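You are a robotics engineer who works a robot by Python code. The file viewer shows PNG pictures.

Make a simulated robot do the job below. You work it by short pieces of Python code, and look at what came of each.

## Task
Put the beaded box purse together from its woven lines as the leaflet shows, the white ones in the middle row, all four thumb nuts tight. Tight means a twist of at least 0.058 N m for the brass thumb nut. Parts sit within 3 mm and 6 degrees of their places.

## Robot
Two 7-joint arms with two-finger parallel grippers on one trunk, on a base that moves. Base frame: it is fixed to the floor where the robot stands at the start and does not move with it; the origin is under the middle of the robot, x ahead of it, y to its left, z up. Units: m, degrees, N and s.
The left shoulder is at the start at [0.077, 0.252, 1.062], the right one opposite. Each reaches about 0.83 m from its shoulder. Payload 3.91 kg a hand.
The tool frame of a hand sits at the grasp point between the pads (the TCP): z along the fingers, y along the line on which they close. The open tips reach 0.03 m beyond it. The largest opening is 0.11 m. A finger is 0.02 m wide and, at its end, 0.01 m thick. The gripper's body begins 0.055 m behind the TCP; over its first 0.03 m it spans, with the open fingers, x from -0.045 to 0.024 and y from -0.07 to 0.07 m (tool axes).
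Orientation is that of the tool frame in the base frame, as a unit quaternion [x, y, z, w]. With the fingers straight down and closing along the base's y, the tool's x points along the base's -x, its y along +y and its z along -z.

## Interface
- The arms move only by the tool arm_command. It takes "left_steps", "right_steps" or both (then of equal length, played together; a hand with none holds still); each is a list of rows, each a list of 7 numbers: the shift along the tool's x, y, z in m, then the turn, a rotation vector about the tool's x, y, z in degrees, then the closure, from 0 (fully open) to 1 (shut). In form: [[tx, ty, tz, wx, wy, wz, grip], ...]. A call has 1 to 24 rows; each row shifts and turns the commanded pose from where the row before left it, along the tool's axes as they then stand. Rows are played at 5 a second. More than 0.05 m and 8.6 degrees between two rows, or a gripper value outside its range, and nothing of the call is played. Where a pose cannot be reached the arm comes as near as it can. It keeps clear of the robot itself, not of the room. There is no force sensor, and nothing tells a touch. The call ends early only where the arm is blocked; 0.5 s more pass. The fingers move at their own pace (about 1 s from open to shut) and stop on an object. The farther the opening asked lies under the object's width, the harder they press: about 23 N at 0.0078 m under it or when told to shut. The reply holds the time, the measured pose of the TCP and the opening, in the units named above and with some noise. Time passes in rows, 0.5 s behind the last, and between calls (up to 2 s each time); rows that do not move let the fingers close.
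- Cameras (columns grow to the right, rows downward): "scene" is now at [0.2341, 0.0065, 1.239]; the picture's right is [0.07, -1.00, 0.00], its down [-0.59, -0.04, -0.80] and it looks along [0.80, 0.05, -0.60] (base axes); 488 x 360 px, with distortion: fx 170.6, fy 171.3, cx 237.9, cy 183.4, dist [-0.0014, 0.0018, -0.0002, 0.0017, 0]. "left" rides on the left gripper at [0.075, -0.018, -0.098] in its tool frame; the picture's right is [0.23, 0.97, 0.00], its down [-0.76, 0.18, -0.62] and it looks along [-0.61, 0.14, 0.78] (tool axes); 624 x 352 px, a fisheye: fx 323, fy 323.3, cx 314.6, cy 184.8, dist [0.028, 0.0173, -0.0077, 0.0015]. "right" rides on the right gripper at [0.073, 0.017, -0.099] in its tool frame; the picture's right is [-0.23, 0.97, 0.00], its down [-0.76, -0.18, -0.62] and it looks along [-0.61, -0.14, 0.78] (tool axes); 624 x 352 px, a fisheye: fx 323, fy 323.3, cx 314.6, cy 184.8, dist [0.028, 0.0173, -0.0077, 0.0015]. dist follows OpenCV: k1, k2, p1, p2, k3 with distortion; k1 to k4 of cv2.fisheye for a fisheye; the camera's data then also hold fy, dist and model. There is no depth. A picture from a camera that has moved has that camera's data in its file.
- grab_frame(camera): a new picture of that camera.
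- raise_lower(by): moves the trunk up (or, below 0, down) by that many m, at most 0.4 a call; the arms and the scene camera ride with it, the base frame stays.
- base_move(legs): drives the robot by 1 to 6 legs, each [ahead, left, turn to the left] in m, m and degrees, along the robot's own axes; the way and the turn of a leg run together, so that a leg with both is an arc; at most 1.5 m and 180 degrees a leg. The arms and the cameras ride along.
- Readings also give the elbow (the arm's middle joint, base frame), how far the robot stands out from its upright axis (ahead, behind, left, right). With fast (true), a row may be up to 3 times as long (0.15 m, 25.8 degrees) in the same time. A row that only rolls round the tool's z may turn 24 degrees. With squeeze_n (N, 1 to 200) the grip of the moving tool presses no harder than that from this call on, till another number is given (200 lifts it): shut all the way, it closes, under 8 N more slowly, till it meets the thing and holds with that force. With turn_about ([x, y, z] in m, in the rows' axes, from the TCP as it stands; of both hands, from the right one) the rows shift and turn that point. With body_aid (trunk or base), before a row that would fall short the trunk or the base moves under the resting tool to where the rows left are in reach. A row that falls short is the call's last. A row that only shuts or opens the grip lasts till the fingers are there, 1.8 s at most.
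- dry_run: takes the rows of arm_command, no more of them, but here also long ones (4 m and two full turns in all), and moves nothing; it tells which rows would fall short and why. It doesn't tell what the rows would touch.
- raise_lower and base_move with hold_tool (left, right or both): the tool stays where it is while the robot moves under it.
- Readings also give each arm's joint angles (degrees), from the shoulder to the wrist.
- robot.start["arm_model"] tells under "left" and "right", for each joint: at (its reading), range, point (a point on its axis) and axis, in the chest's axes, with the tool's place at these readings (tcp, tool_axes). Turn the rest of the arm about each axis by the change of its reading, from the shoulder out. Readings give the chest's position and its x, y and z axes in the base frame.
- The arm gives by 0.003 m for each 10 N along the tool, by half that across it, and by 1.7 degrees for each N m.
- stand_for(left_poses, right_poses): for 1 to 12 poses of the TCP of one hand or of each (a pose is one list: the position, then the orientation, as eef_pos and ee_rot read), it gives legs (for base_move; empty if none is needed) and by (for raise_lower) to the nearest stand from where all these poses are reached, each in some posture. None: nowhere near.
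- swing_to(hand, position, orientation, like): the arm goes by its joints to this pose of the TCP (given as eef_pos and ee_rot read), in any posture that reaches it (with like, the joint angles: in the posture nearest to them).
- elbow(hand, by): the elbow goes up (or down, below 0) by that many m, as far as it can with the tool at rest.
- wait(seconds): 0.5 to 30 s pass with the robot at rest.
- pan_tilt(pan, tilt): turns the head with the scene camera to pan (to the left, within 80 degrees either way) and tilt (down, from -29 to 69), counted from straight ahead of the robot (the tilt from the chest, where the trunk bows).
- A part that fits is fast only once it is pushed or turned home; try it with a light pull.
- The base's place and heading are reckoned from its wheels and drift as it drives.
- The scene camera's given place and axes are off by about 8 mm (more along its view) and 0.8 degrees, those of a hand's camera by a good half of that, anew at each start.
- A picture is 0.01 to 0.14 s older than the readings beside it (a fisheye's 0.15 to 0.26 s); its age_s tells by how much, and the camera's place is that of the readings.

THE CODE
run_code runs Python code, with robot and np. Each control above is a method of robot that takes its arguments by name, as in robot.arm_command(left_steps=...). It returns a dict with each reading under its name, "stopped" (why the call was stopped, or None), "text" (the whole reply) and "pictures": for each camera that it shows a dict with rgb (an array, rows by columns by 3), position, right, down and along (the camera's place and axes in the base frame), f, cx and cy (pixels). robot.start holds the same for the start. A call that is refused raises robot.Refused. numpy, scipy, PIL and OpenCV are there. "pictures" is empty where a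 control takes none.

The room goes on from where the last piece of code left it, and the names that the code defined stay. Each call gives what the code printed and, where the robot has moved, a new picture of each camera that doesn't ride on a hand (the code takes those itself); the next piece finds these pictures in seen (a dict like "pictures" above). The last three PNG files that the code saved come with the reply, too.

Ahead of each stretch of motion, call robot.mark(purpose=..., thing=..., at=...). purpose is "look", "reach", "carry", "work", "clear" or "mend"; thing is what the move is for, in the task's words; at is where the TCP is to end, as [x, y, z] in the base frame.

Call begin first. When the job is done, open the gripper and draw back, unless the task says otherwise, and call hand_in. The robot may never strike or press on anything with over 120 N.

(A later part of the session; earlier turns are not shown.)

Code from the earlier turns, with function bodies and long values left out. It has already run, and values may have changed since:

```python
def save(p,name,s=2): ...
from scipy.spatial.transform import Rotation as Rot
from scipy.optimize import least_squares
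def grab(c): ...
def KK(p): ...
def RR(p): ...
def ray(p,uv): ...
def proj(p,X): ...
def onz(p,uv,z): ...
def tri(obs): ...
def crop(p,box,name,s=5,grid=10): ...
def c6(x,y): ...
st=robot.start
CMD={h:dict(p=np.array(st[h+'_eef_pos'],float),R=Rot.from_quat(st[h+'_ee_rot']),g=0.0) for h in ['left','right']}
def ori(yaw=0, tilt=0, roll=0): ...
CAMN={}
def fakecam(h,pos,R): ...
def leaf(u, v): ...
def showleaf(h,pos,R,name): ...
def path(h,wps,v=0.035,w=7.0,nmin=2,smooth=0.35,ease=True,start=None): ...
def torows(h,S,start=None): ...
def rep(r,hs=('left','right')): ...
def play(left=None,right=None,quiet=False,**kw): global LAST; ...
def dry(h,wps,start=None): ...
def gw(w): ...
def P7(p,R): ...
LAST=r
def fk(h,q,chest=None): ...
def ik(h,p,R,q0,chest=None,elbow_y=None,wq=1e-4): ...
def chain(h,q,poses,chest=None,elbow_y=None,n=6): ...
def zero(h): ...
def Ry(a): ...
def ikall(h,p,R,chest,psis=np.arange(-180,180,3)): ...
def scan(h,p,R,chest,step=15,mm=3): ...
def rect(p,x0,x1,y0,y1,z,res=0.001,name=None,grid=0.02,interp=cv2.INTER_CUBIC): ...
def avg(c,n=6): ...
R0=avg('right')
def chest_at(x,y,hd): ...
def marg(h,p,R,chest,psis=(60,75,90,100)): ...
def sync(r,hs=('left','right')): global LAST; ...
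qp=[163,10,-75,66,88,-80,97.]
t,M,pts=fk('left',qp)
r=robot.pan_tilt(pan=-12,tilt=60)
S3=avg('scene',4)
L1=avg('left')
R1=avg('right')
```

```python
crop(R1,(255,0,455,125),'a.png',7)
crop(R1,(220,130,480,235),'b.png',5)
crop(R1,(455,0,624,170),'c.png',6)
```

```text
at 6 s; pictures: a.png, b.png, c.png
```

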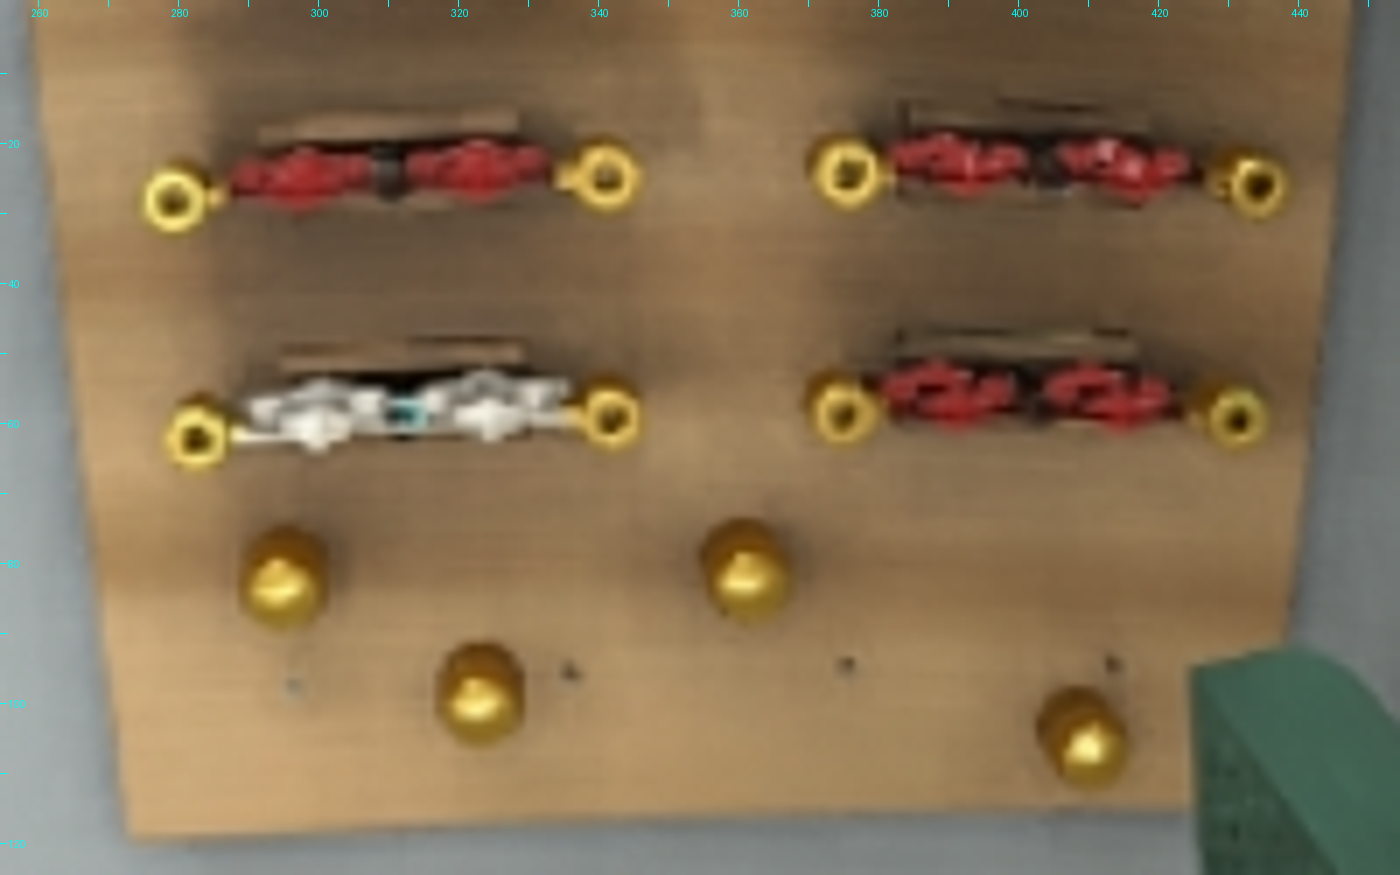

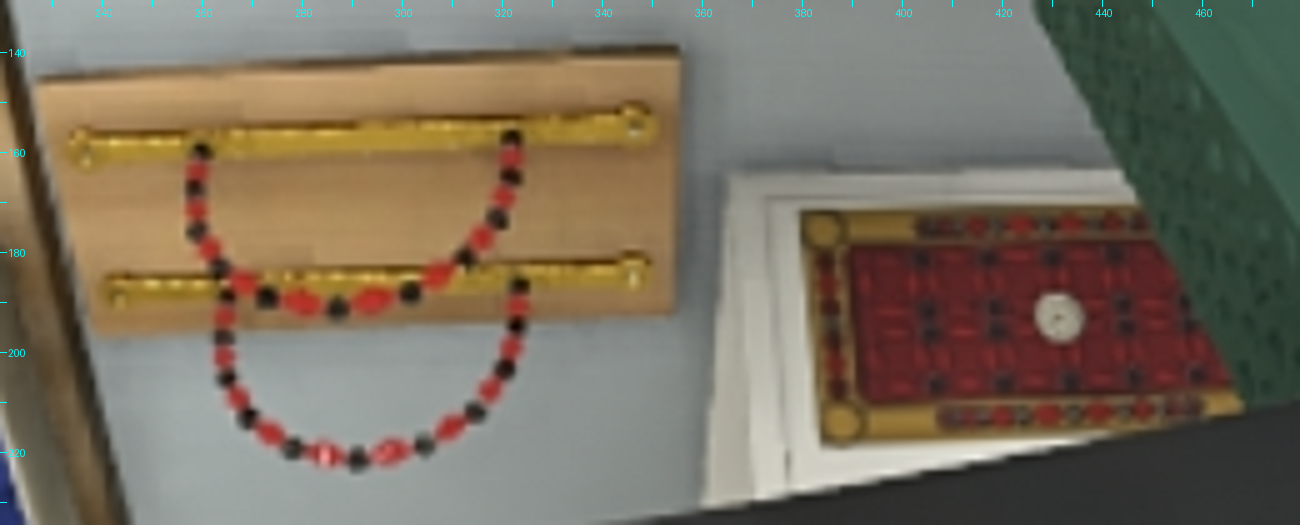

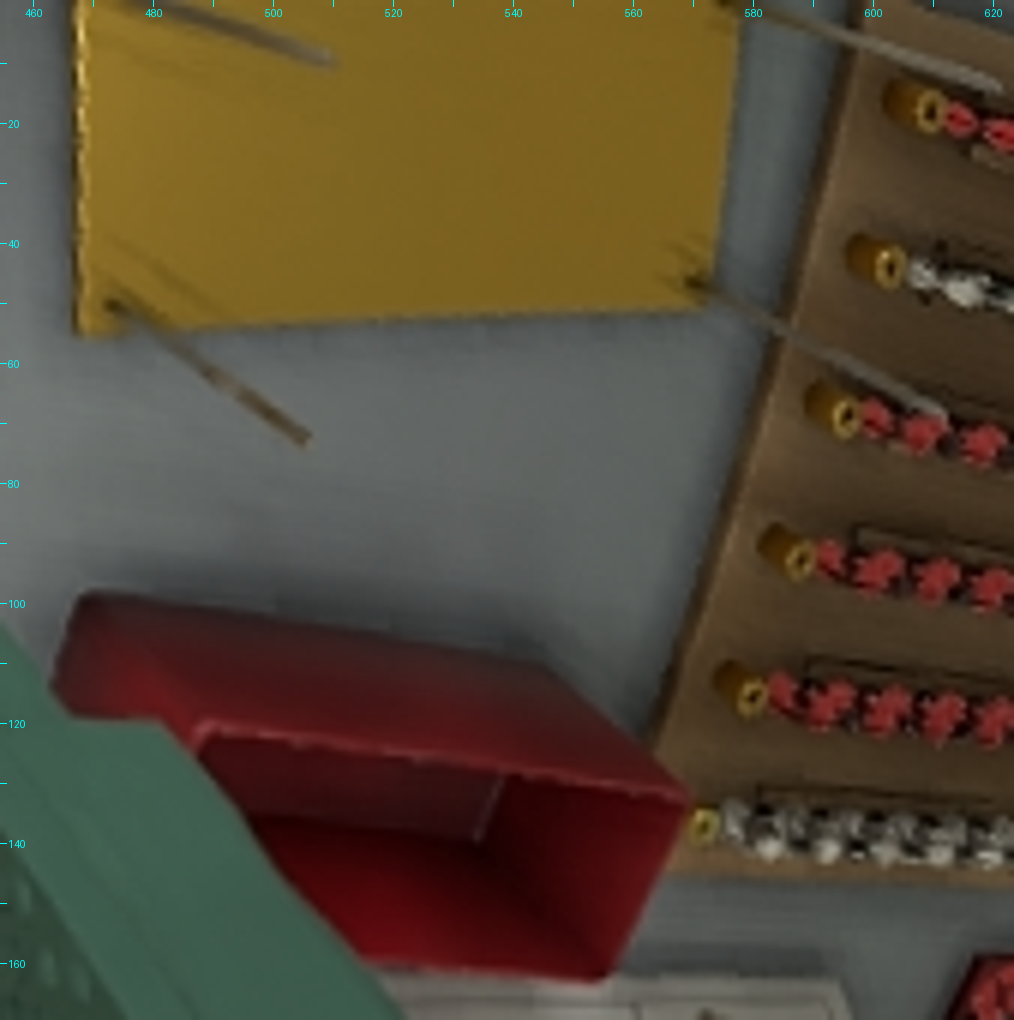

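```python
ch=(np.array(LAST['chest position']),np.array(LAST['chest axes']).T)
tp=[0.578,-0.055,0.985]
scan('right',tp,ori(97),ch)
qs=np.array(LAST['right_joint angles']); qt=[x for x in ikall('right',tp,ori(97),ch,[80]) if x[2]>3][0][1]
for s in np.linspace(0,1,9):
    t,M,pts=fk('right',qs+(qt-qs)*s); print(np.round(t,3),np.round(M[:,2],2),'el',np.round(pts[3],3),'wr',np.round(pts[5],3))
dry('right',[(tp,ori(97),0),([0.558,0.16,0.9],ori(90),0.8),([0.558,0.16,0.83],None,None)])
```

```text
-- right [0.578, -0.055, 0.985]
   60 [ 163   30 -116  116  120  -74  -13] 7 [ 0.52 -0.35  1.25]
   60 [ 163   30 -116  116  -60   74  167] 5 [ 0.52 -0.35  1.25]
   75 [ 149   34 -100  116  112  -86   -7] 21 [ 0.55 -0.36  1.19]
   90 [134  34 -83 116 105 -98  -3] 17 [ 0.57 -0.36  1.12]
   105 [ 120   31  -66  116   99 -111    0] 4 [ 0.58 -0.34  1.06]
[ 0.61  -0.272  1.053] [ 0. -0. -1.] el [ 0.39  -0.488  1.254] wr [ 0.61  -0.273  1.243]
[ 0.603 -0.335  1.046] [ 0.04  0.14 -0.99] el [ 0.342 -0.537  1.208] wr [ 0.596 -0.362  1.234]
[ 0.598 -0.357  1.018] [ 0.05  0.31 -0.95] el [ 0.324 -0.565  1.143] wr [ 0.588 -0.416  1.199]
[ 0.602 -0.336  0.987] [ 0.02  0.46 -0.89] el [ 0.34  -0.572  1.079] wr [ 0.599 -0.423  1.156]
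[ 0.611 -0.281  0.968] [-0.05  0.55 -0.84] el [ 0.384 -0.557  1.032] wr [ 0.622 -0.384  1.127]
[ 0.614 -0.207  0.967] [-0.14  0.54 -0.83] el [ 0.444 -0.523  1.017] wr [ 0.641 -0.311  1.124]
[ 0.604 -0.135  0.975] [-0.2   0.44 -0.87] el [ 0.503 -0.476  1.038] wr [ 0.641 -0.219  1.141]
[ 0.587 -0.081  0.982] [-0.16  0.25 -0.95] el [ 0.545 -0.42   1.092] wr [ 0.617 -0.129  1.163]
[ 0.578 -0.055  0.985] [-0.  0. -1.] el [ 0.556 -0.362  1.167] wr [ 0.578 -0.055  1.175]
right hand would fall short: row 2, 3 (row 2: joint 2 at its end (1 is at the shoulder); short by 0.223 m and 7.0 degrees; another posture of the arm reaches the last pose; with body_aid the robot looks for a place from which the rows are in reach)
at 6 s; pictures: scene
```

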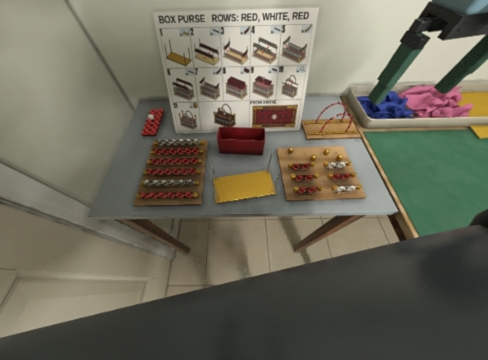

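```python
LOG={}
def shot(name,h='right',n=8):
    ps=[grab(h) for i in range(n)]; p=dict(ps[-1]); p['rgb']=np.mean([q['rgb'].astype(float) for q in ps],0).round().astype(np.uint8)
    p['tcp']=np.array(LAST[h+'_eef_pos']); p['quat']=np.array(LAST[h+'_ee_rot']); p['cmd']=dict(CMD[h]); p['w']=LAST[h+'_width']; p['q']=np.array(LAST[h+'_joint angles']); p['hand']=h
    LOG[name]=p; return p
R1.update(tcp=np.array(LAST['right_eef_pos']),quat=np.array(LAST['right_ee_rot']),w=0.11,hand='right'); LOG['R1']=R1
R0.update(tcp=np.array(st['right_eef_pos']),quat=np.array(st['right_ee_rot']),w=0.11,hand='right'); LOG['R0']=R0
robot.mark(purpose='reach',thing='first red long line (passing over the base plate)',at=tp)
r=robot.swing_to(hand='right',position=tp,orientation=[float(x) for x in ori(97).as_quat()],like=[float(x) for x in qt])
LAST=r; CMD['right']=dict(p=np.array(tp),R=ori(97),g=0.0); rep(r); print(r['right_elbow'])
p=shot('A'); save(p,'a.png'); print(p['position'])
```

```text
left pos [0.7033 0.066  1.3553] err mm [-0.1 -0.2  0. ] deg [ 0.04 -0.03 -0.09] w 0.1101 q [161.0, 9.2, -71.6, 65.7, 84.7, -82.1, 96.7]
right pos [ 0.577  -0.0549  0.985 ] err mm [-1.   0.1  0. ] deg [ 0.01 -0.16  0.06] w 0.1099 q [140.7, 34.6, -90.7, 116.8, 108.1, -91.9, -4.8]
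t 11.9 stopped None chest [0.2016, -0.0015, 1.0735]
[0.5644, -0.3596, 1.1564]
[ 0.5694 -0.129   1.0836]
at 12 s; pictures: scene, a.png
```

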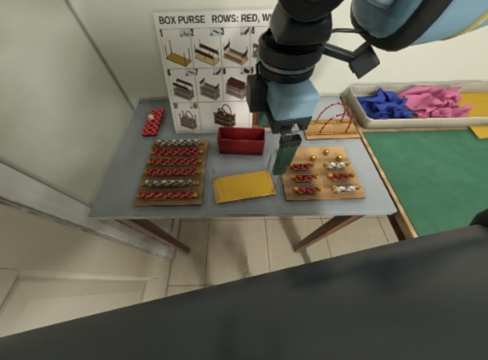

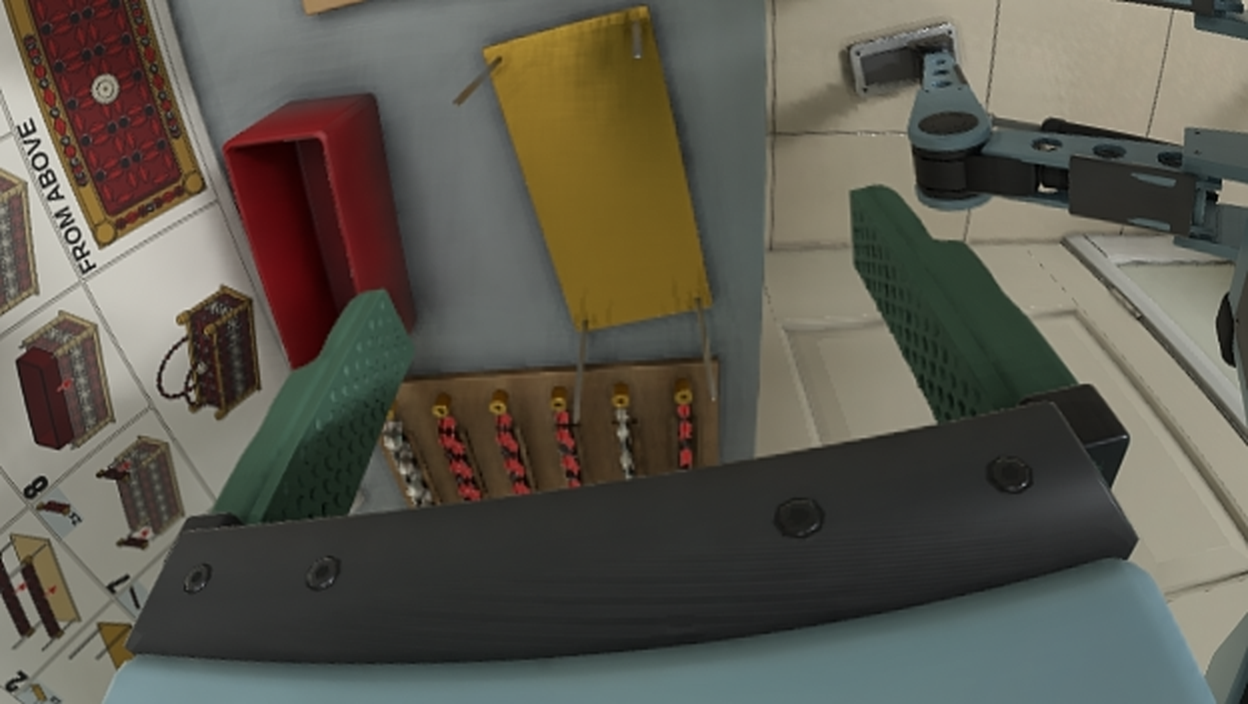

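```python
A=LOG['A']
crop(A,(215,0,345,70),'a.png',10)
crop(A,(190,135,370,235),'b.png',8)
crop(A,(0,0,150,235),'c.png',5,0)
```

```text
at 12 s; pictures: a.png, b.png, c.png
```

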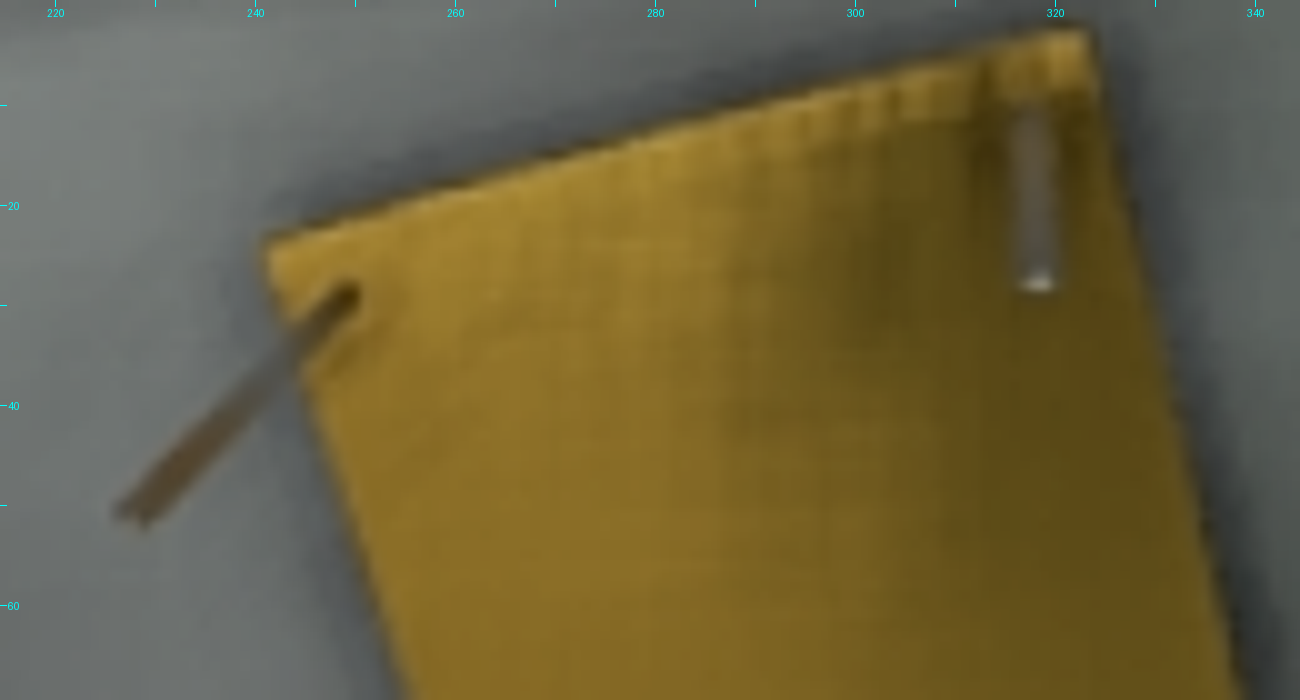

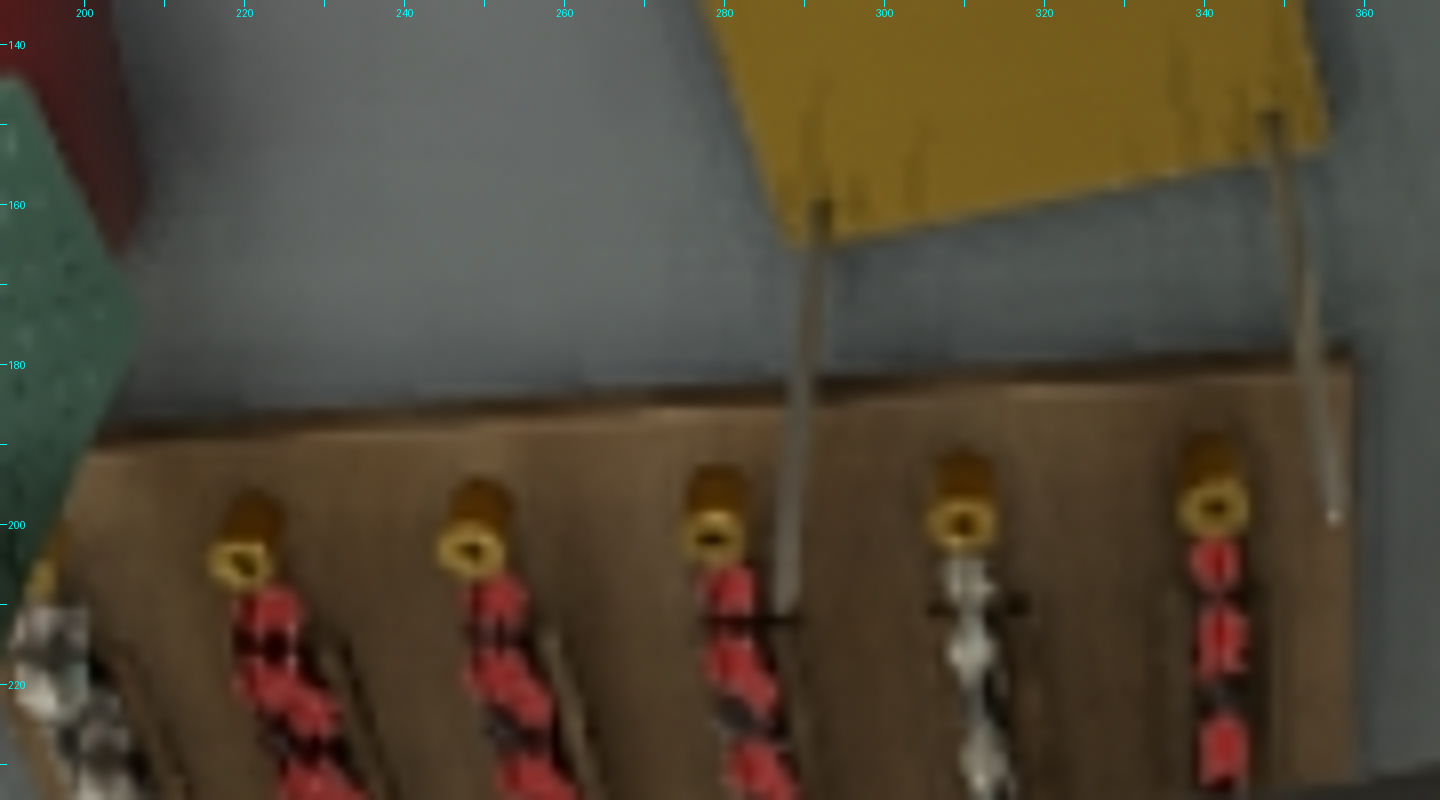

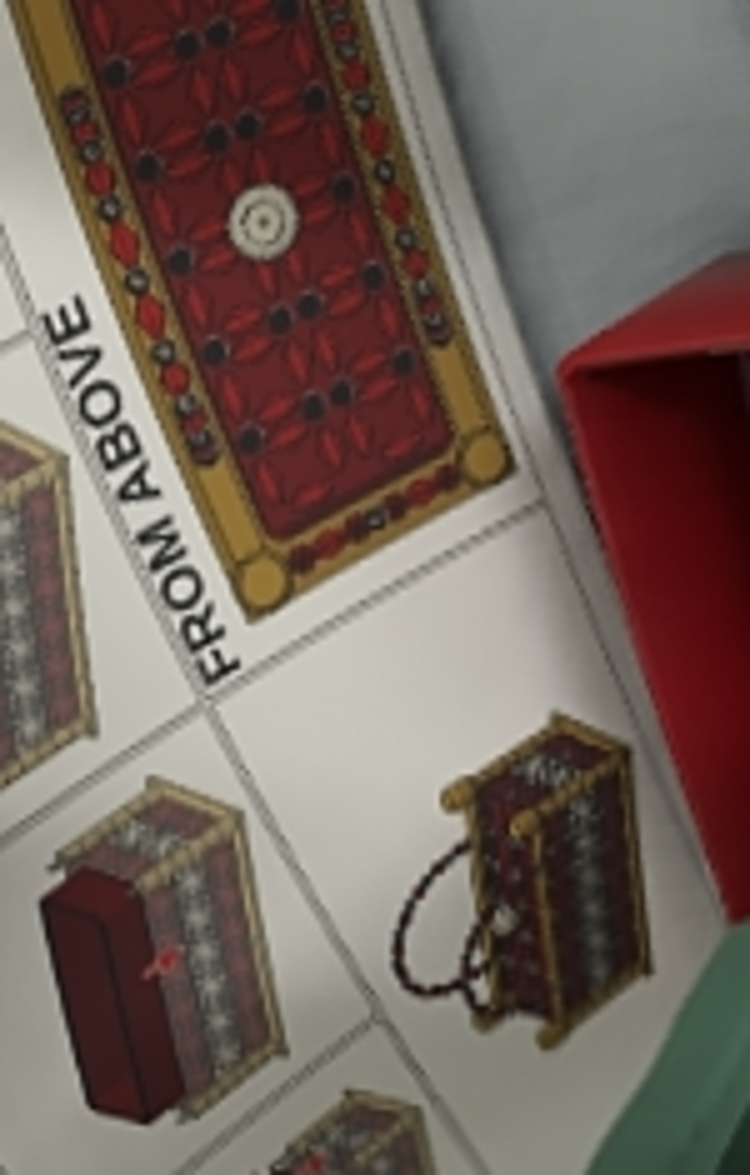

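```python
def cp(o,s): return lambda x,y:(o[0]+x/s-.5,o[1]+y/s-.5)
a=cp((215,0),10); b=cp((190,135),8); c=cp((455,0),6)
OBS={}
def ob(pic,**k):
    for n,uv in k.items(): OBS[(pic,n)]=np.array(uv,float)
ob('A',cBR=a(263,238),cFR=a(1088,27),bBR=a(347,296),sBR=a(131,516),bFR=a(1029,118),cBL=b(786,249),cFL=b(1332,149),bBL=b(822,210),bFL=b(1271,120),tFL=b(1335,519),
   L1n=b(1215,508),L2n=b(963,523),L3n=b(714,538),L4n=b(470,551),L5n=b(242,564))
ob('R1',cBR=c(77,337),cBL=c(713,309),bBR=c(113,304),sBR=c(306,440),bBL=c(693,283),L1n=c(931,112),L2n=c(889,266),L3n=c(846,416),L4n=c(799,558),L5n=c(752,695),L6n=c(703,826))
for n in sorted({k[1] for k in OBS}):
    o=[(LOG[k[0]],v) for k,v in OBS.items() if k[1]==n]
    if len(o)>1: print(n,*tri(o))
# nominal mount
for n in ['R0','R1','A']:
    p=LOG[n]; Rt=Rot.from_quat(p['quat']).as_matrix(); print(n,Rt.T@(p['position']-p['tcp']),np.round((Rt.T@RR(p)).T.ravel(),4))
tc=dict(R0); tc['position']=np.array([0.073,0.017,-0.099]); tc['right'],tc['down'],tc['along']=CAMN['right'][1].T
print(proj(tc,[[.01,.055,.03],[-.01,.055,.03],[.01,-.055,.03],[-.01,-.055,.03]]))
crop(A,(410,80,500,160),'a.png',12); crop(A,(140,130,230,210),'b.png',12)
```

```text
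L1n [0.5634 0.13   0.7869] [array([0.5, 0.3]), array([-0.3,  0.4])]
L2n [0.6018 0.1297 0.7859] [array([0.7, 0.2]), array([-0.3,  0.5])]
L3n [0.6392 0.1251 0.7899] [array([0.9, 0. ]), array([-0.3,  0.7])]
L4n [0.6758 0.1205 0.7935] [array([ 1.1, -0.2]), array([-0.1,  0.9])]
L5n [0.7114 0.1162 0.7973] [array([ 0.7, -0.3]), array([0. , 0.7])]
bBL [0.616  0.0759 0.7771] [array([0.8, 0.1]), array([-0.3,  0.6])]
bBR [ 0.635  -0.0774  0.7779] [array([ 1.1, -0.1]), array([-0.1,  0.8])]
cBL [0.6203 0.0769 0.7848] [array([1.3, 0.1]), array([-0.4,  1. ])]
cBR [ 0.6424 -0.0841  0.777 ] [array([ 0.7, -0.1]), array([-0.1,  0.5])]
sBR [ 0.6345 -0.0786  0.8619] [array([ 1.9, -0.3]), array([-0.2,  1.3])]
R0 [ 0.0744  0.0184 -0.0998] [-0.2265  0.974  -0.0002 -0.7609 -0.1771 -0.6242 -0.608  -0.1412  0.7812]
R1 [ 0.0741  0.0171 -0.0982] [-0.2268  0.9739  0.0012 -0.7612 -0.1765 -0.624  -0.6075 -0.1425  0.7814]
A [ 0.0726  0.0164 -0.0986] [-0.2267  0.974  -0.0028 -0.7621 -0.1792 -0.6221 -0.6064 -0.139   0.7829]
[[430.6455  95.6896]
 [432.1788 133.9559]
 [198.9713 143.7506]
 [214.8433 175.8469]]
at 12 s; pictures: a.png, b.png
```

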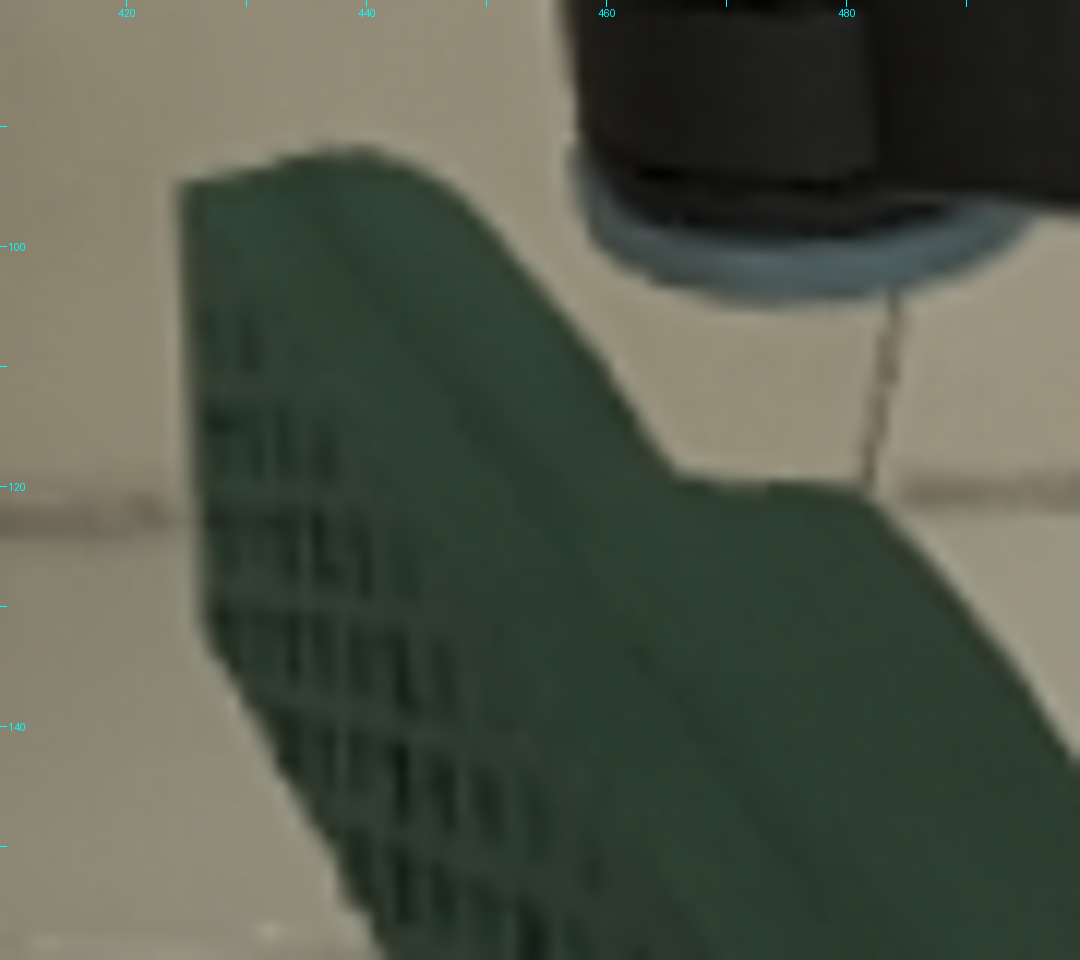

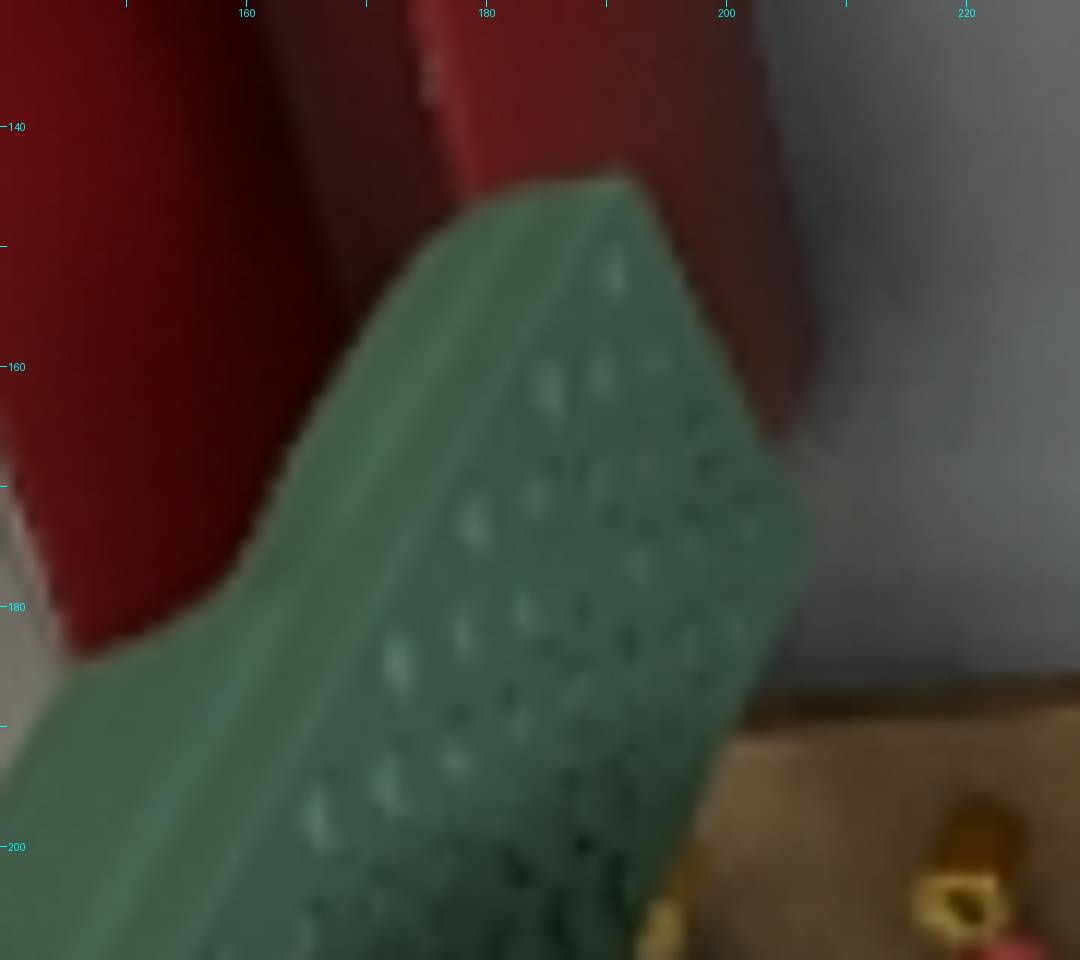

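```python
robot.mark(purpose='reach',thing='first red long line',at=[0.56,0.158,0.9])
r=play(right=path('right',[([0.566,0.09,0.955],ori(93),gw(0.05)),([0.56,0.158,0.9],ori(90),gw(0.026))]))
print(r['right_elbow'],r['robot x, y, heading'])
p=shot('B'); save(p,'a.png'); print(p['position'])
```

```text
right pos [0.5592 0.1582 0.9012] err mm [-0.8  0.2  1.2] deg [-0.24 -0.08  0.16] w 0.0263 q [133.3, -2.6, -96.8, 87.3, 101.2, -83.6, 8.3]
t 14.2 stopped None chest [0.2014, -0.0022, 1.0724]
[0.5728, -0.1467, 1.1215] [0.1425, -0.0171, 9.8]
[0.542  0.0851 1.0017]
at 14 s; pictures: scene, a.png
```

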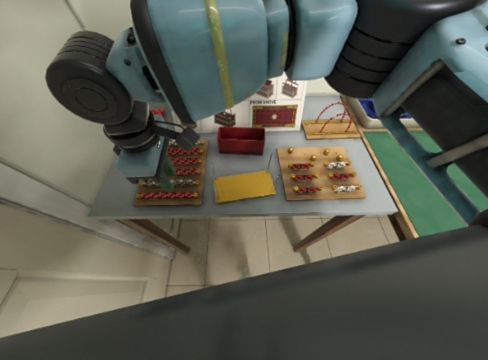

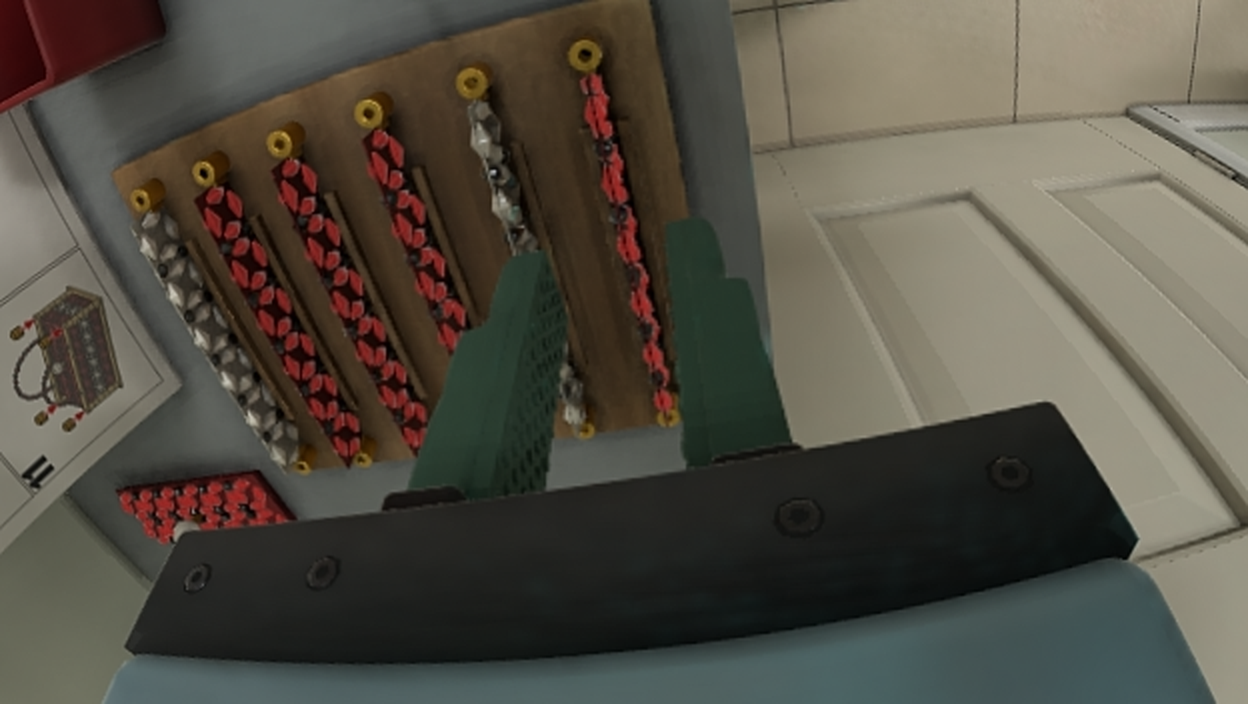

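```python
B=LOG['B']
def gam(p,g=0.7):
    q=dict(p); q['rgb']=(255*(p['rgb']/255.)**g).astype(np.uint8); return q
crop(gam(B),(170,0,330,90),'a.png',9)
crop(gam(B),(240,100,380,240),'b.png',8)
crop(gam(B),(45,55,205,245),'c.png',6)
```

```text
at 14 s; pictures: a.png, b.png, c.png
```

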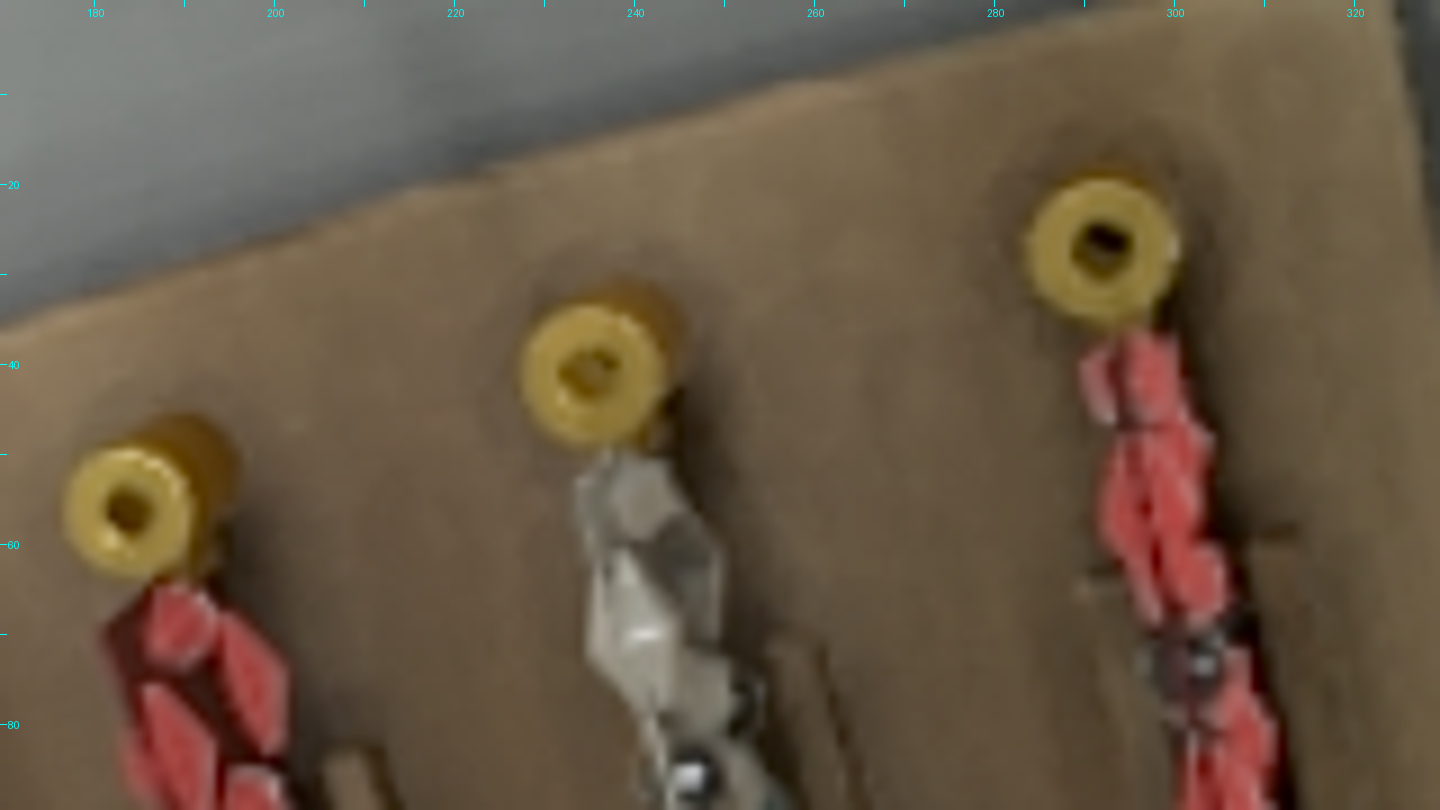

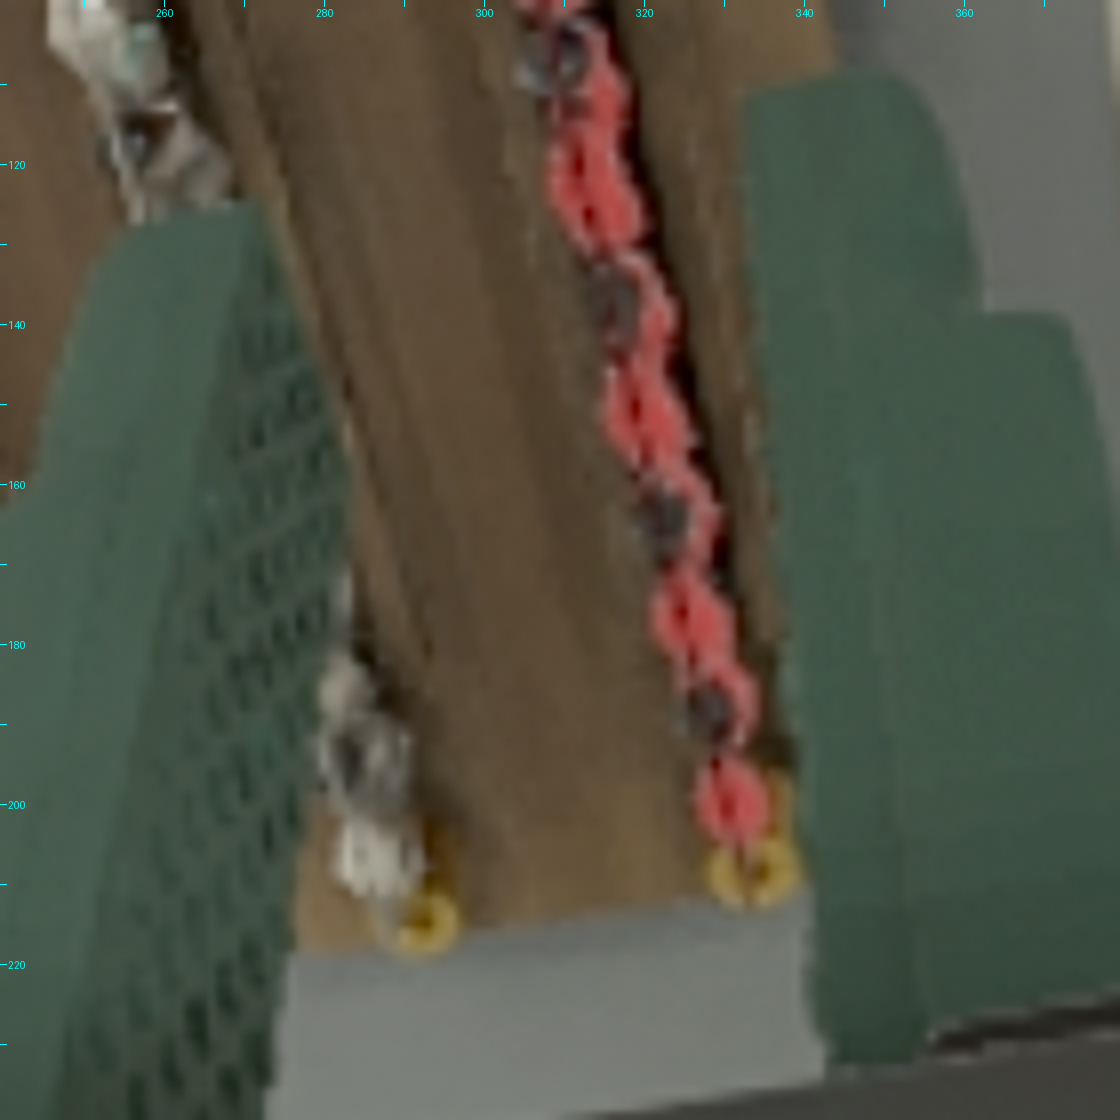

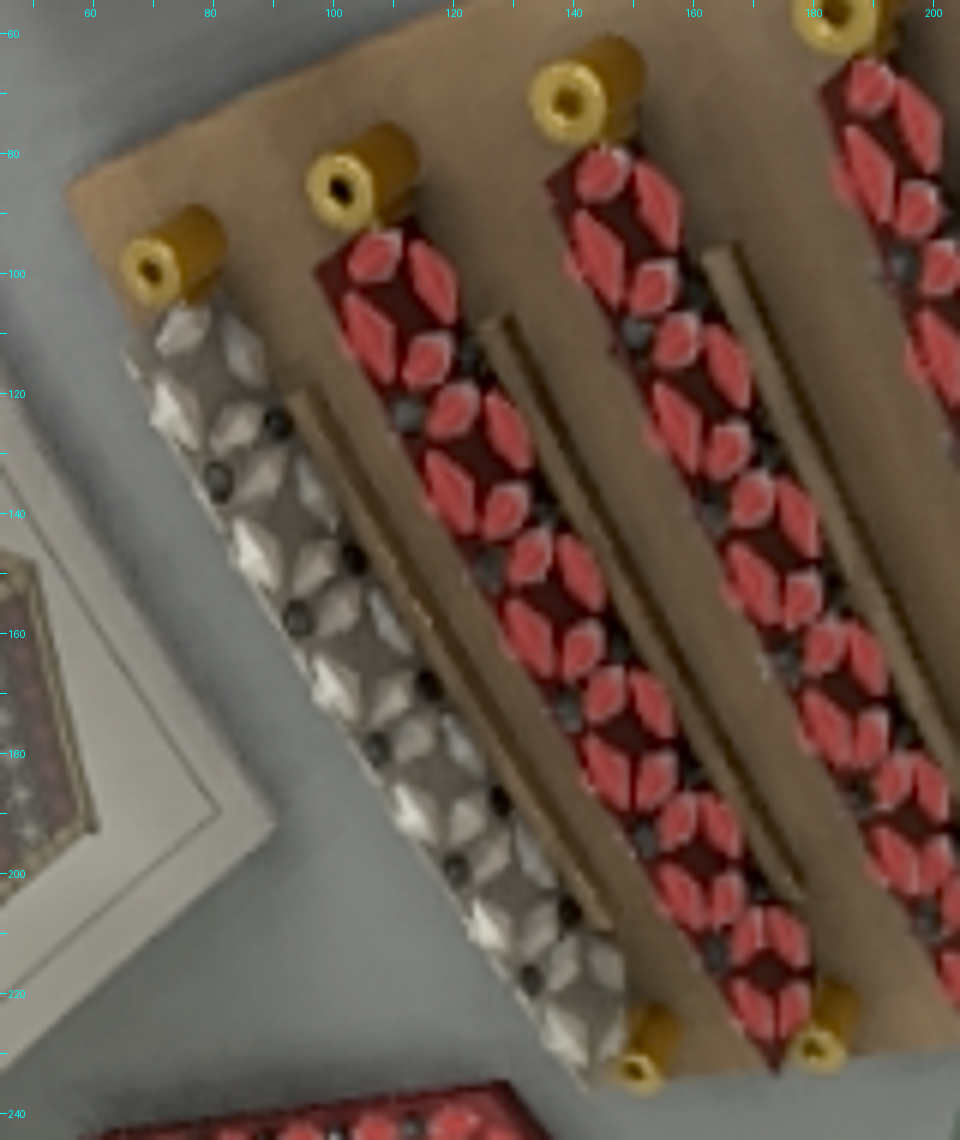

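```python
a=cp((170,0),9); b=cp((240,100),8); c=cp((45,55),6)
ob('B',L1n=a(1103,250),L2n=a(594,375),L3n=a(130,513),L4n=c(569,103),L5n=c(341,190),L6n=c(152,271),L1f=b(752,872),L2f=b(416,922),L5f=c(819,1048),L6f=c(638,1071))
a=cp((255,0),7)
ob('R1',S5r=a(174,201),S5l=a(606,179),S6r=a(197,438),S6l=a(609,418),S2r=a(847,175),S2l=a(1256,185),S3r=a(843,414),S3l=a(1238,420))
FING=[([.01,.055,.03],(424.3,94.7)),([-.01,.055,.03],(426.2,132.0)),([.01,-.055,.03],(192.0,143.6)),([-.01,-.055,.03],(207.5,175.5)),
      ([.01,.0131,.03],b(742,92)),([.01,-.0131,.03],b(262,201)),([-.01,-.0131,.03],b(354,468))]
CN=np.array([[-0.2267,0.974,0],[-0.7612,-0.1772,-0.6238],[-0.6075,-0.1414,0.7816]]).T; u_,s_,v_=np.linalg.svd(CN); CN=u_@v_; PN=np.array([0.073,0.017,-0.099])
def tcp_prior(p):
    Rc=Rot.from_matrix(RR(p)@CN.T); tc=p['position']-Rc.apply(PN)
    ts=[tc,p['tcp']]; Rs=[Rc,Rot.from_quat(p['quat'])]
    if 'cmd' in p: ts.append(p['cmd']['p']); Rs.append(p['cmd']['R'])
    return np.mean(ts,0),Rot.concatenate(Rs).mean()
MOUNT=np.zeros(6)
def mkcam(t,R,m=None,base=None):
    m=MOUNT if m is None else m
    q=dict(base or R0); M=R.as_matrix(); C=M@Rot.from_rotvec(m[3:]).as_matrix()@CN
    q['position']=np.array(t)+M@(PN+m[:3]); q['right'],q['down'],q['along']=C.T; return q
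POSE={}; PT={}
def cam(n):
    t,R=POSE.get(n) or tcp_prior(LOG[n]); return mkcam(t,R,base=LOG[n])
def bundle(pics,extra=None,verbose=True,sig=0.4):
    global MOUNT
    O=[(k,v) for k,v in OBS.items() if k[0] in pics]
    names=sorted({k[1] for k,v in O}); pri={n:tcp_prior(LOG[n]) for n in pics}
    X0=[]
    for n in names:
        o=[(cam(k[0]),v) for k,v in O if k[1]==n]
        X0.append(PT[n] if n in PT else (tri(o)[0] if len(o)>1 else onz(o[0][0],o[0][1],0.80)[0]))
    X0=np.array(X0); x0=np.r_[MOUNT,np.zeros(6*len(pics)),X0.ravel()]
    by={n:([names.index(k[1]) for k,v in O if k[0]==n],np.array([v for k,v in O if k[0]==n]),[k[1] for k,v in O if k[0]==n]) for n in pics}
    FX=np.array([f[0] for f in FING]); FU=np.array([f[1] for f in FING])
    def unpack(x):
        d=x[6:6+6*len(pics)].reshape(-1,6); X=x[6+6*len(pics):].reshape(-1,3)
        return x[:6],d,X,{n:(pri[n][0]+d[i,:3],Rot.from_rotvec(d[i,3:])*pri[n][1]) for i,n in enumerate(pics)}
    def f(x):
        m,d,X,ps=unpack(x); e=[m[:3]/0.003,m[3:]/np.radians(.4)]
        e.append((proj(mkcam(np.zeros(3),Rot.identity(),m),FX)-FU).ravel()/0.6)
        for i,n in enumerate(pics):
            e+= [d[i,:3]/(0.0006 if n!='R0' else 0.005),d[i,3:]/np.radians(.12 if n!='R0' else .5)]
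            e.append((proj(mkcam(*ps[n],m),X[by[n][0]])-by[n][1]).ravel()/sig)
        e.append((X-X0).ravel()/0.1)
        if extra: e.append(np.array(extra(dict(zip(names,X))),float))
        return np.concatenate(e)
    s=least_squares(f,x0,x_scale=0.001); m,d,X,ps=unpack(s.x); MOUNT=m; POSE.update(ps); PT.update(dict(zip(names,X)))
    cov=np.linalg.inv(s.jac.T@s.jac); sd=np.sqrt(np.diag(cov))
    print('mount mm',np.round(m[:3]*1e3,2),'deg',np.round(np.degrees(m[3:]),2),'sd',np.round(sd[:3]*1e3,2),np.round(np.degrees(sd[3:6]),2),'cost',s.cost)
    print('fing',np.round(proj(mkcam(np.zeros(3),Rot.identity(),m),FX)-FU,1).tolist())
    for i,n in enumerate(pics):
        e=proj(cam(n),X[by[n][0]])-by[n][1]; print(n,np.round(d[i,:3]*1e3,2),np.round(np.degrees(d[i,3:]),2),'rms',np.round(np.sqrt((e**2).mean()),2),[(k,np.round(q,1).tolist()) for k,q in zip(by[n][2],e) if abs(q).max()>0.8])
    if verbose:
        for n,x,s_ in zip(names,X,sd[6+6*len(pics):].reshape(-1,3)): print(n,x,np.round(s_*1e3,1))
def extra(X):
    e=[]
    Ls=[n for n in X if n[0]=='L']; z=np.mean([X[n][2] for n in Ls]); e+=[(X[n][2]-z)/2e-4 for n in Ls]
    Ss=[n for n in X if n[0]=='S']; e+=[(X[n][2]-z-0.012)/2e-3 for n in Ss]
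    Bs=[n for n in X if n[0] in 'bc']; zb=np.mean([X[n][2] for n in Bs]); e+=[(X[n][2]-zb)/3e-4 for n in Bs]
    for n in X:
        if n[0] in 'st' and 'b'+n[1:] in X: e+=list((X[n]-X['b'+n[1:]])[:2]/2e-4)
    e+=list((X['bFR']+X['bBL']-X['bFL']-X['bBR'])[:2]/2e-4)
    e.append((np.linalg.norm(X['bFR']-X['bBL'])-np.linalg.norm(X['bFL']-X['bBR']))/2e-4)
    for i in '1256': e.append((np.linalg.norm(X['L%sn'%i]-X['L%sf'%i])-np.linalg.norm(X['bFR']-X['bFL']))/3e-4)
    return e
bundle(['R1','A','B'],extra)
print(np.linalg.norm(PT['bFR']-PT['bFL']),np.linalg.norm(PT['bFR']-PT['bBR']),np.linalg.norm(PT['S5r']-PT['S5l']))
```

```text
mount mm [-2.41  3.4   0.5 ] deg [ 0.09  0.29 -0.02] sd [0.4  0.33 0.38] [0.1  0.14 0.11] cost 25.288425490389777
fing [[-0.1, -0.5], [0.1, 1.1], [-0.5, -0.5], [0.2, -0.1], [-1.7, 0.1], [0.8, -1.3], [1.6, 1.4]]
R1 [-0.2  -0.1  -0.23] [-0.06  0.02  0.01] rms 0.17 []
A [0.23 0.13 0.25] [-0.02  0.02  0.  ] rms 0.16 []
B [-0.03 -0.03 -0.03] [-0.02 -0.03  0.01] rms 0.06 []
L1f [0.566  0.2714 0.7967] [0.8 1.4 1.1]
L1n [0.5619 0.1207 0.7967] [0.6 0.8 1.1]
L2f [0.6029 0.2705 0.7967] [0.8 1.4 1.1]
L2n [0.5987 0.1198 0.7967] [0.6 0.8 1.1]
L3n [0.6359 0.119  0.7967] [0.7 0.8 1.1]
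L4n [0.6729 0.1179 0.7967] [0.7 0.8 1.1]
L5f [0.7136 0.2675 0.7967] [1.1 1.4 1.1]
L5n [0.7098 0.1169 0.7967] [0.8 0.9 1.1]
L6f [0.7508 0.2667 0.7967] [1.3 1.5 1.1]
L6n [0.7468 0.116  0.7967] [1.  1.  1.1]
S2l [ 0.6007 -0.1411  0.8087] [0.8 1.  2.3]
S2r [ 0.6006 -0.2049  0.8087] [0.8 0.7 2.3]
S3l [ 0.6389 -0.1407  0.8087] [1.  1.  2.3]
S3r [ 0.6384 -0.205   0.8087] [1.  0.8 2.3]
S5l [ 0.6005 -0.2408  0.8087] [0.9 0.7 2.3]
S5r [ 0.6    -0.3047  0.8087] [0.9 0.9 2.3]
S6l [ 0.6381 -0.2414  0.8087] [1.  0.7 2.3]
S6r [ 0.6376 -0.3049  0.8087] [1.1 0.9 2.3]
bBL [0.6133 0.0715 0.7835] [0.7 1.1 1.6]
bBR [ 0.6324 -0.0781  0.7835] [0.7 0.7 1.7]
bFL [0.5497 0.0633 0.7834] [0.6 1.1 1.7]
bFR [ 0.5688 -0.0862  0.7835] [0.6 0.7 1.7]
cBL [0.6191 0.0782 0.7835] [0.7 1.3 1.7]
cBR [ 0.6393 -0.0848  0.7835] [0.7 0.7 1.7]
cFL [0.5417 0.0686 0.7835] [0.7 1.3 1.7]
cFR [ 0.5629 -0.0938  0.7835] [0.6 0.7 1.7]
sBR [ 0.6324 -0.0781  0.8641] [0.7 0.7 1.5]
tFL [0.5496 0.0633 0.8667] [0.6 1.1 1.4]
0.15070904630712476 0.06409574346301217 0.06388553896332434
at 14 s; pictures: none, as the robot has not moved
```

```python
print(POSE['B'][0]-LOG['B']['cmd']['p'],(POSE['B'][1]*LOG['B']['cmd']['R'].inv()).as_rotvec(degrees=True))
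def yawof(d): return np.degrees(np.arctan2(d[1],d[0]))
def hold(h,n=1,g=None): c=CMD[h]; return [(c['p'].copy(),c['R'],c['g'] if g is None else g)]*n
d=PT['L1f']-PT['L1n']; d[2]=0; d/=np.linalg.norm(d); g=PT['L1n']+0.053*d; g[2]=0.825; yw=yawof(d); print(g,yw)
robot.mark(purpose='reach',thing='first red long line',at=g.tolist())
S=path('right',[(g+[0,0,0.03],ori(yw),None),(g,None,None)],v=0.02)
r=play(right=S)
p=shot('C'); save(p,'a.png')
```

```text
[-0.0005 -0.0001  0.0012] [-0.1972 -0.121   0.0836]
[0.5633 0.1737 0.825 ] 88.41609638677615
right pos [0.5638 0.1753 0.8248] err mm [ 0.5  1.6 -0.2] deg [-0.16 -0.16  0.29] w 0.0263 q [127.0, -6.3, -102.8, 82.7, 96.2, -77.6, 9.1]
t 16.0 stopped None chest [0.2024, -0.0023, 1.0703]
at 16 s; pictures: scene, a.png
```

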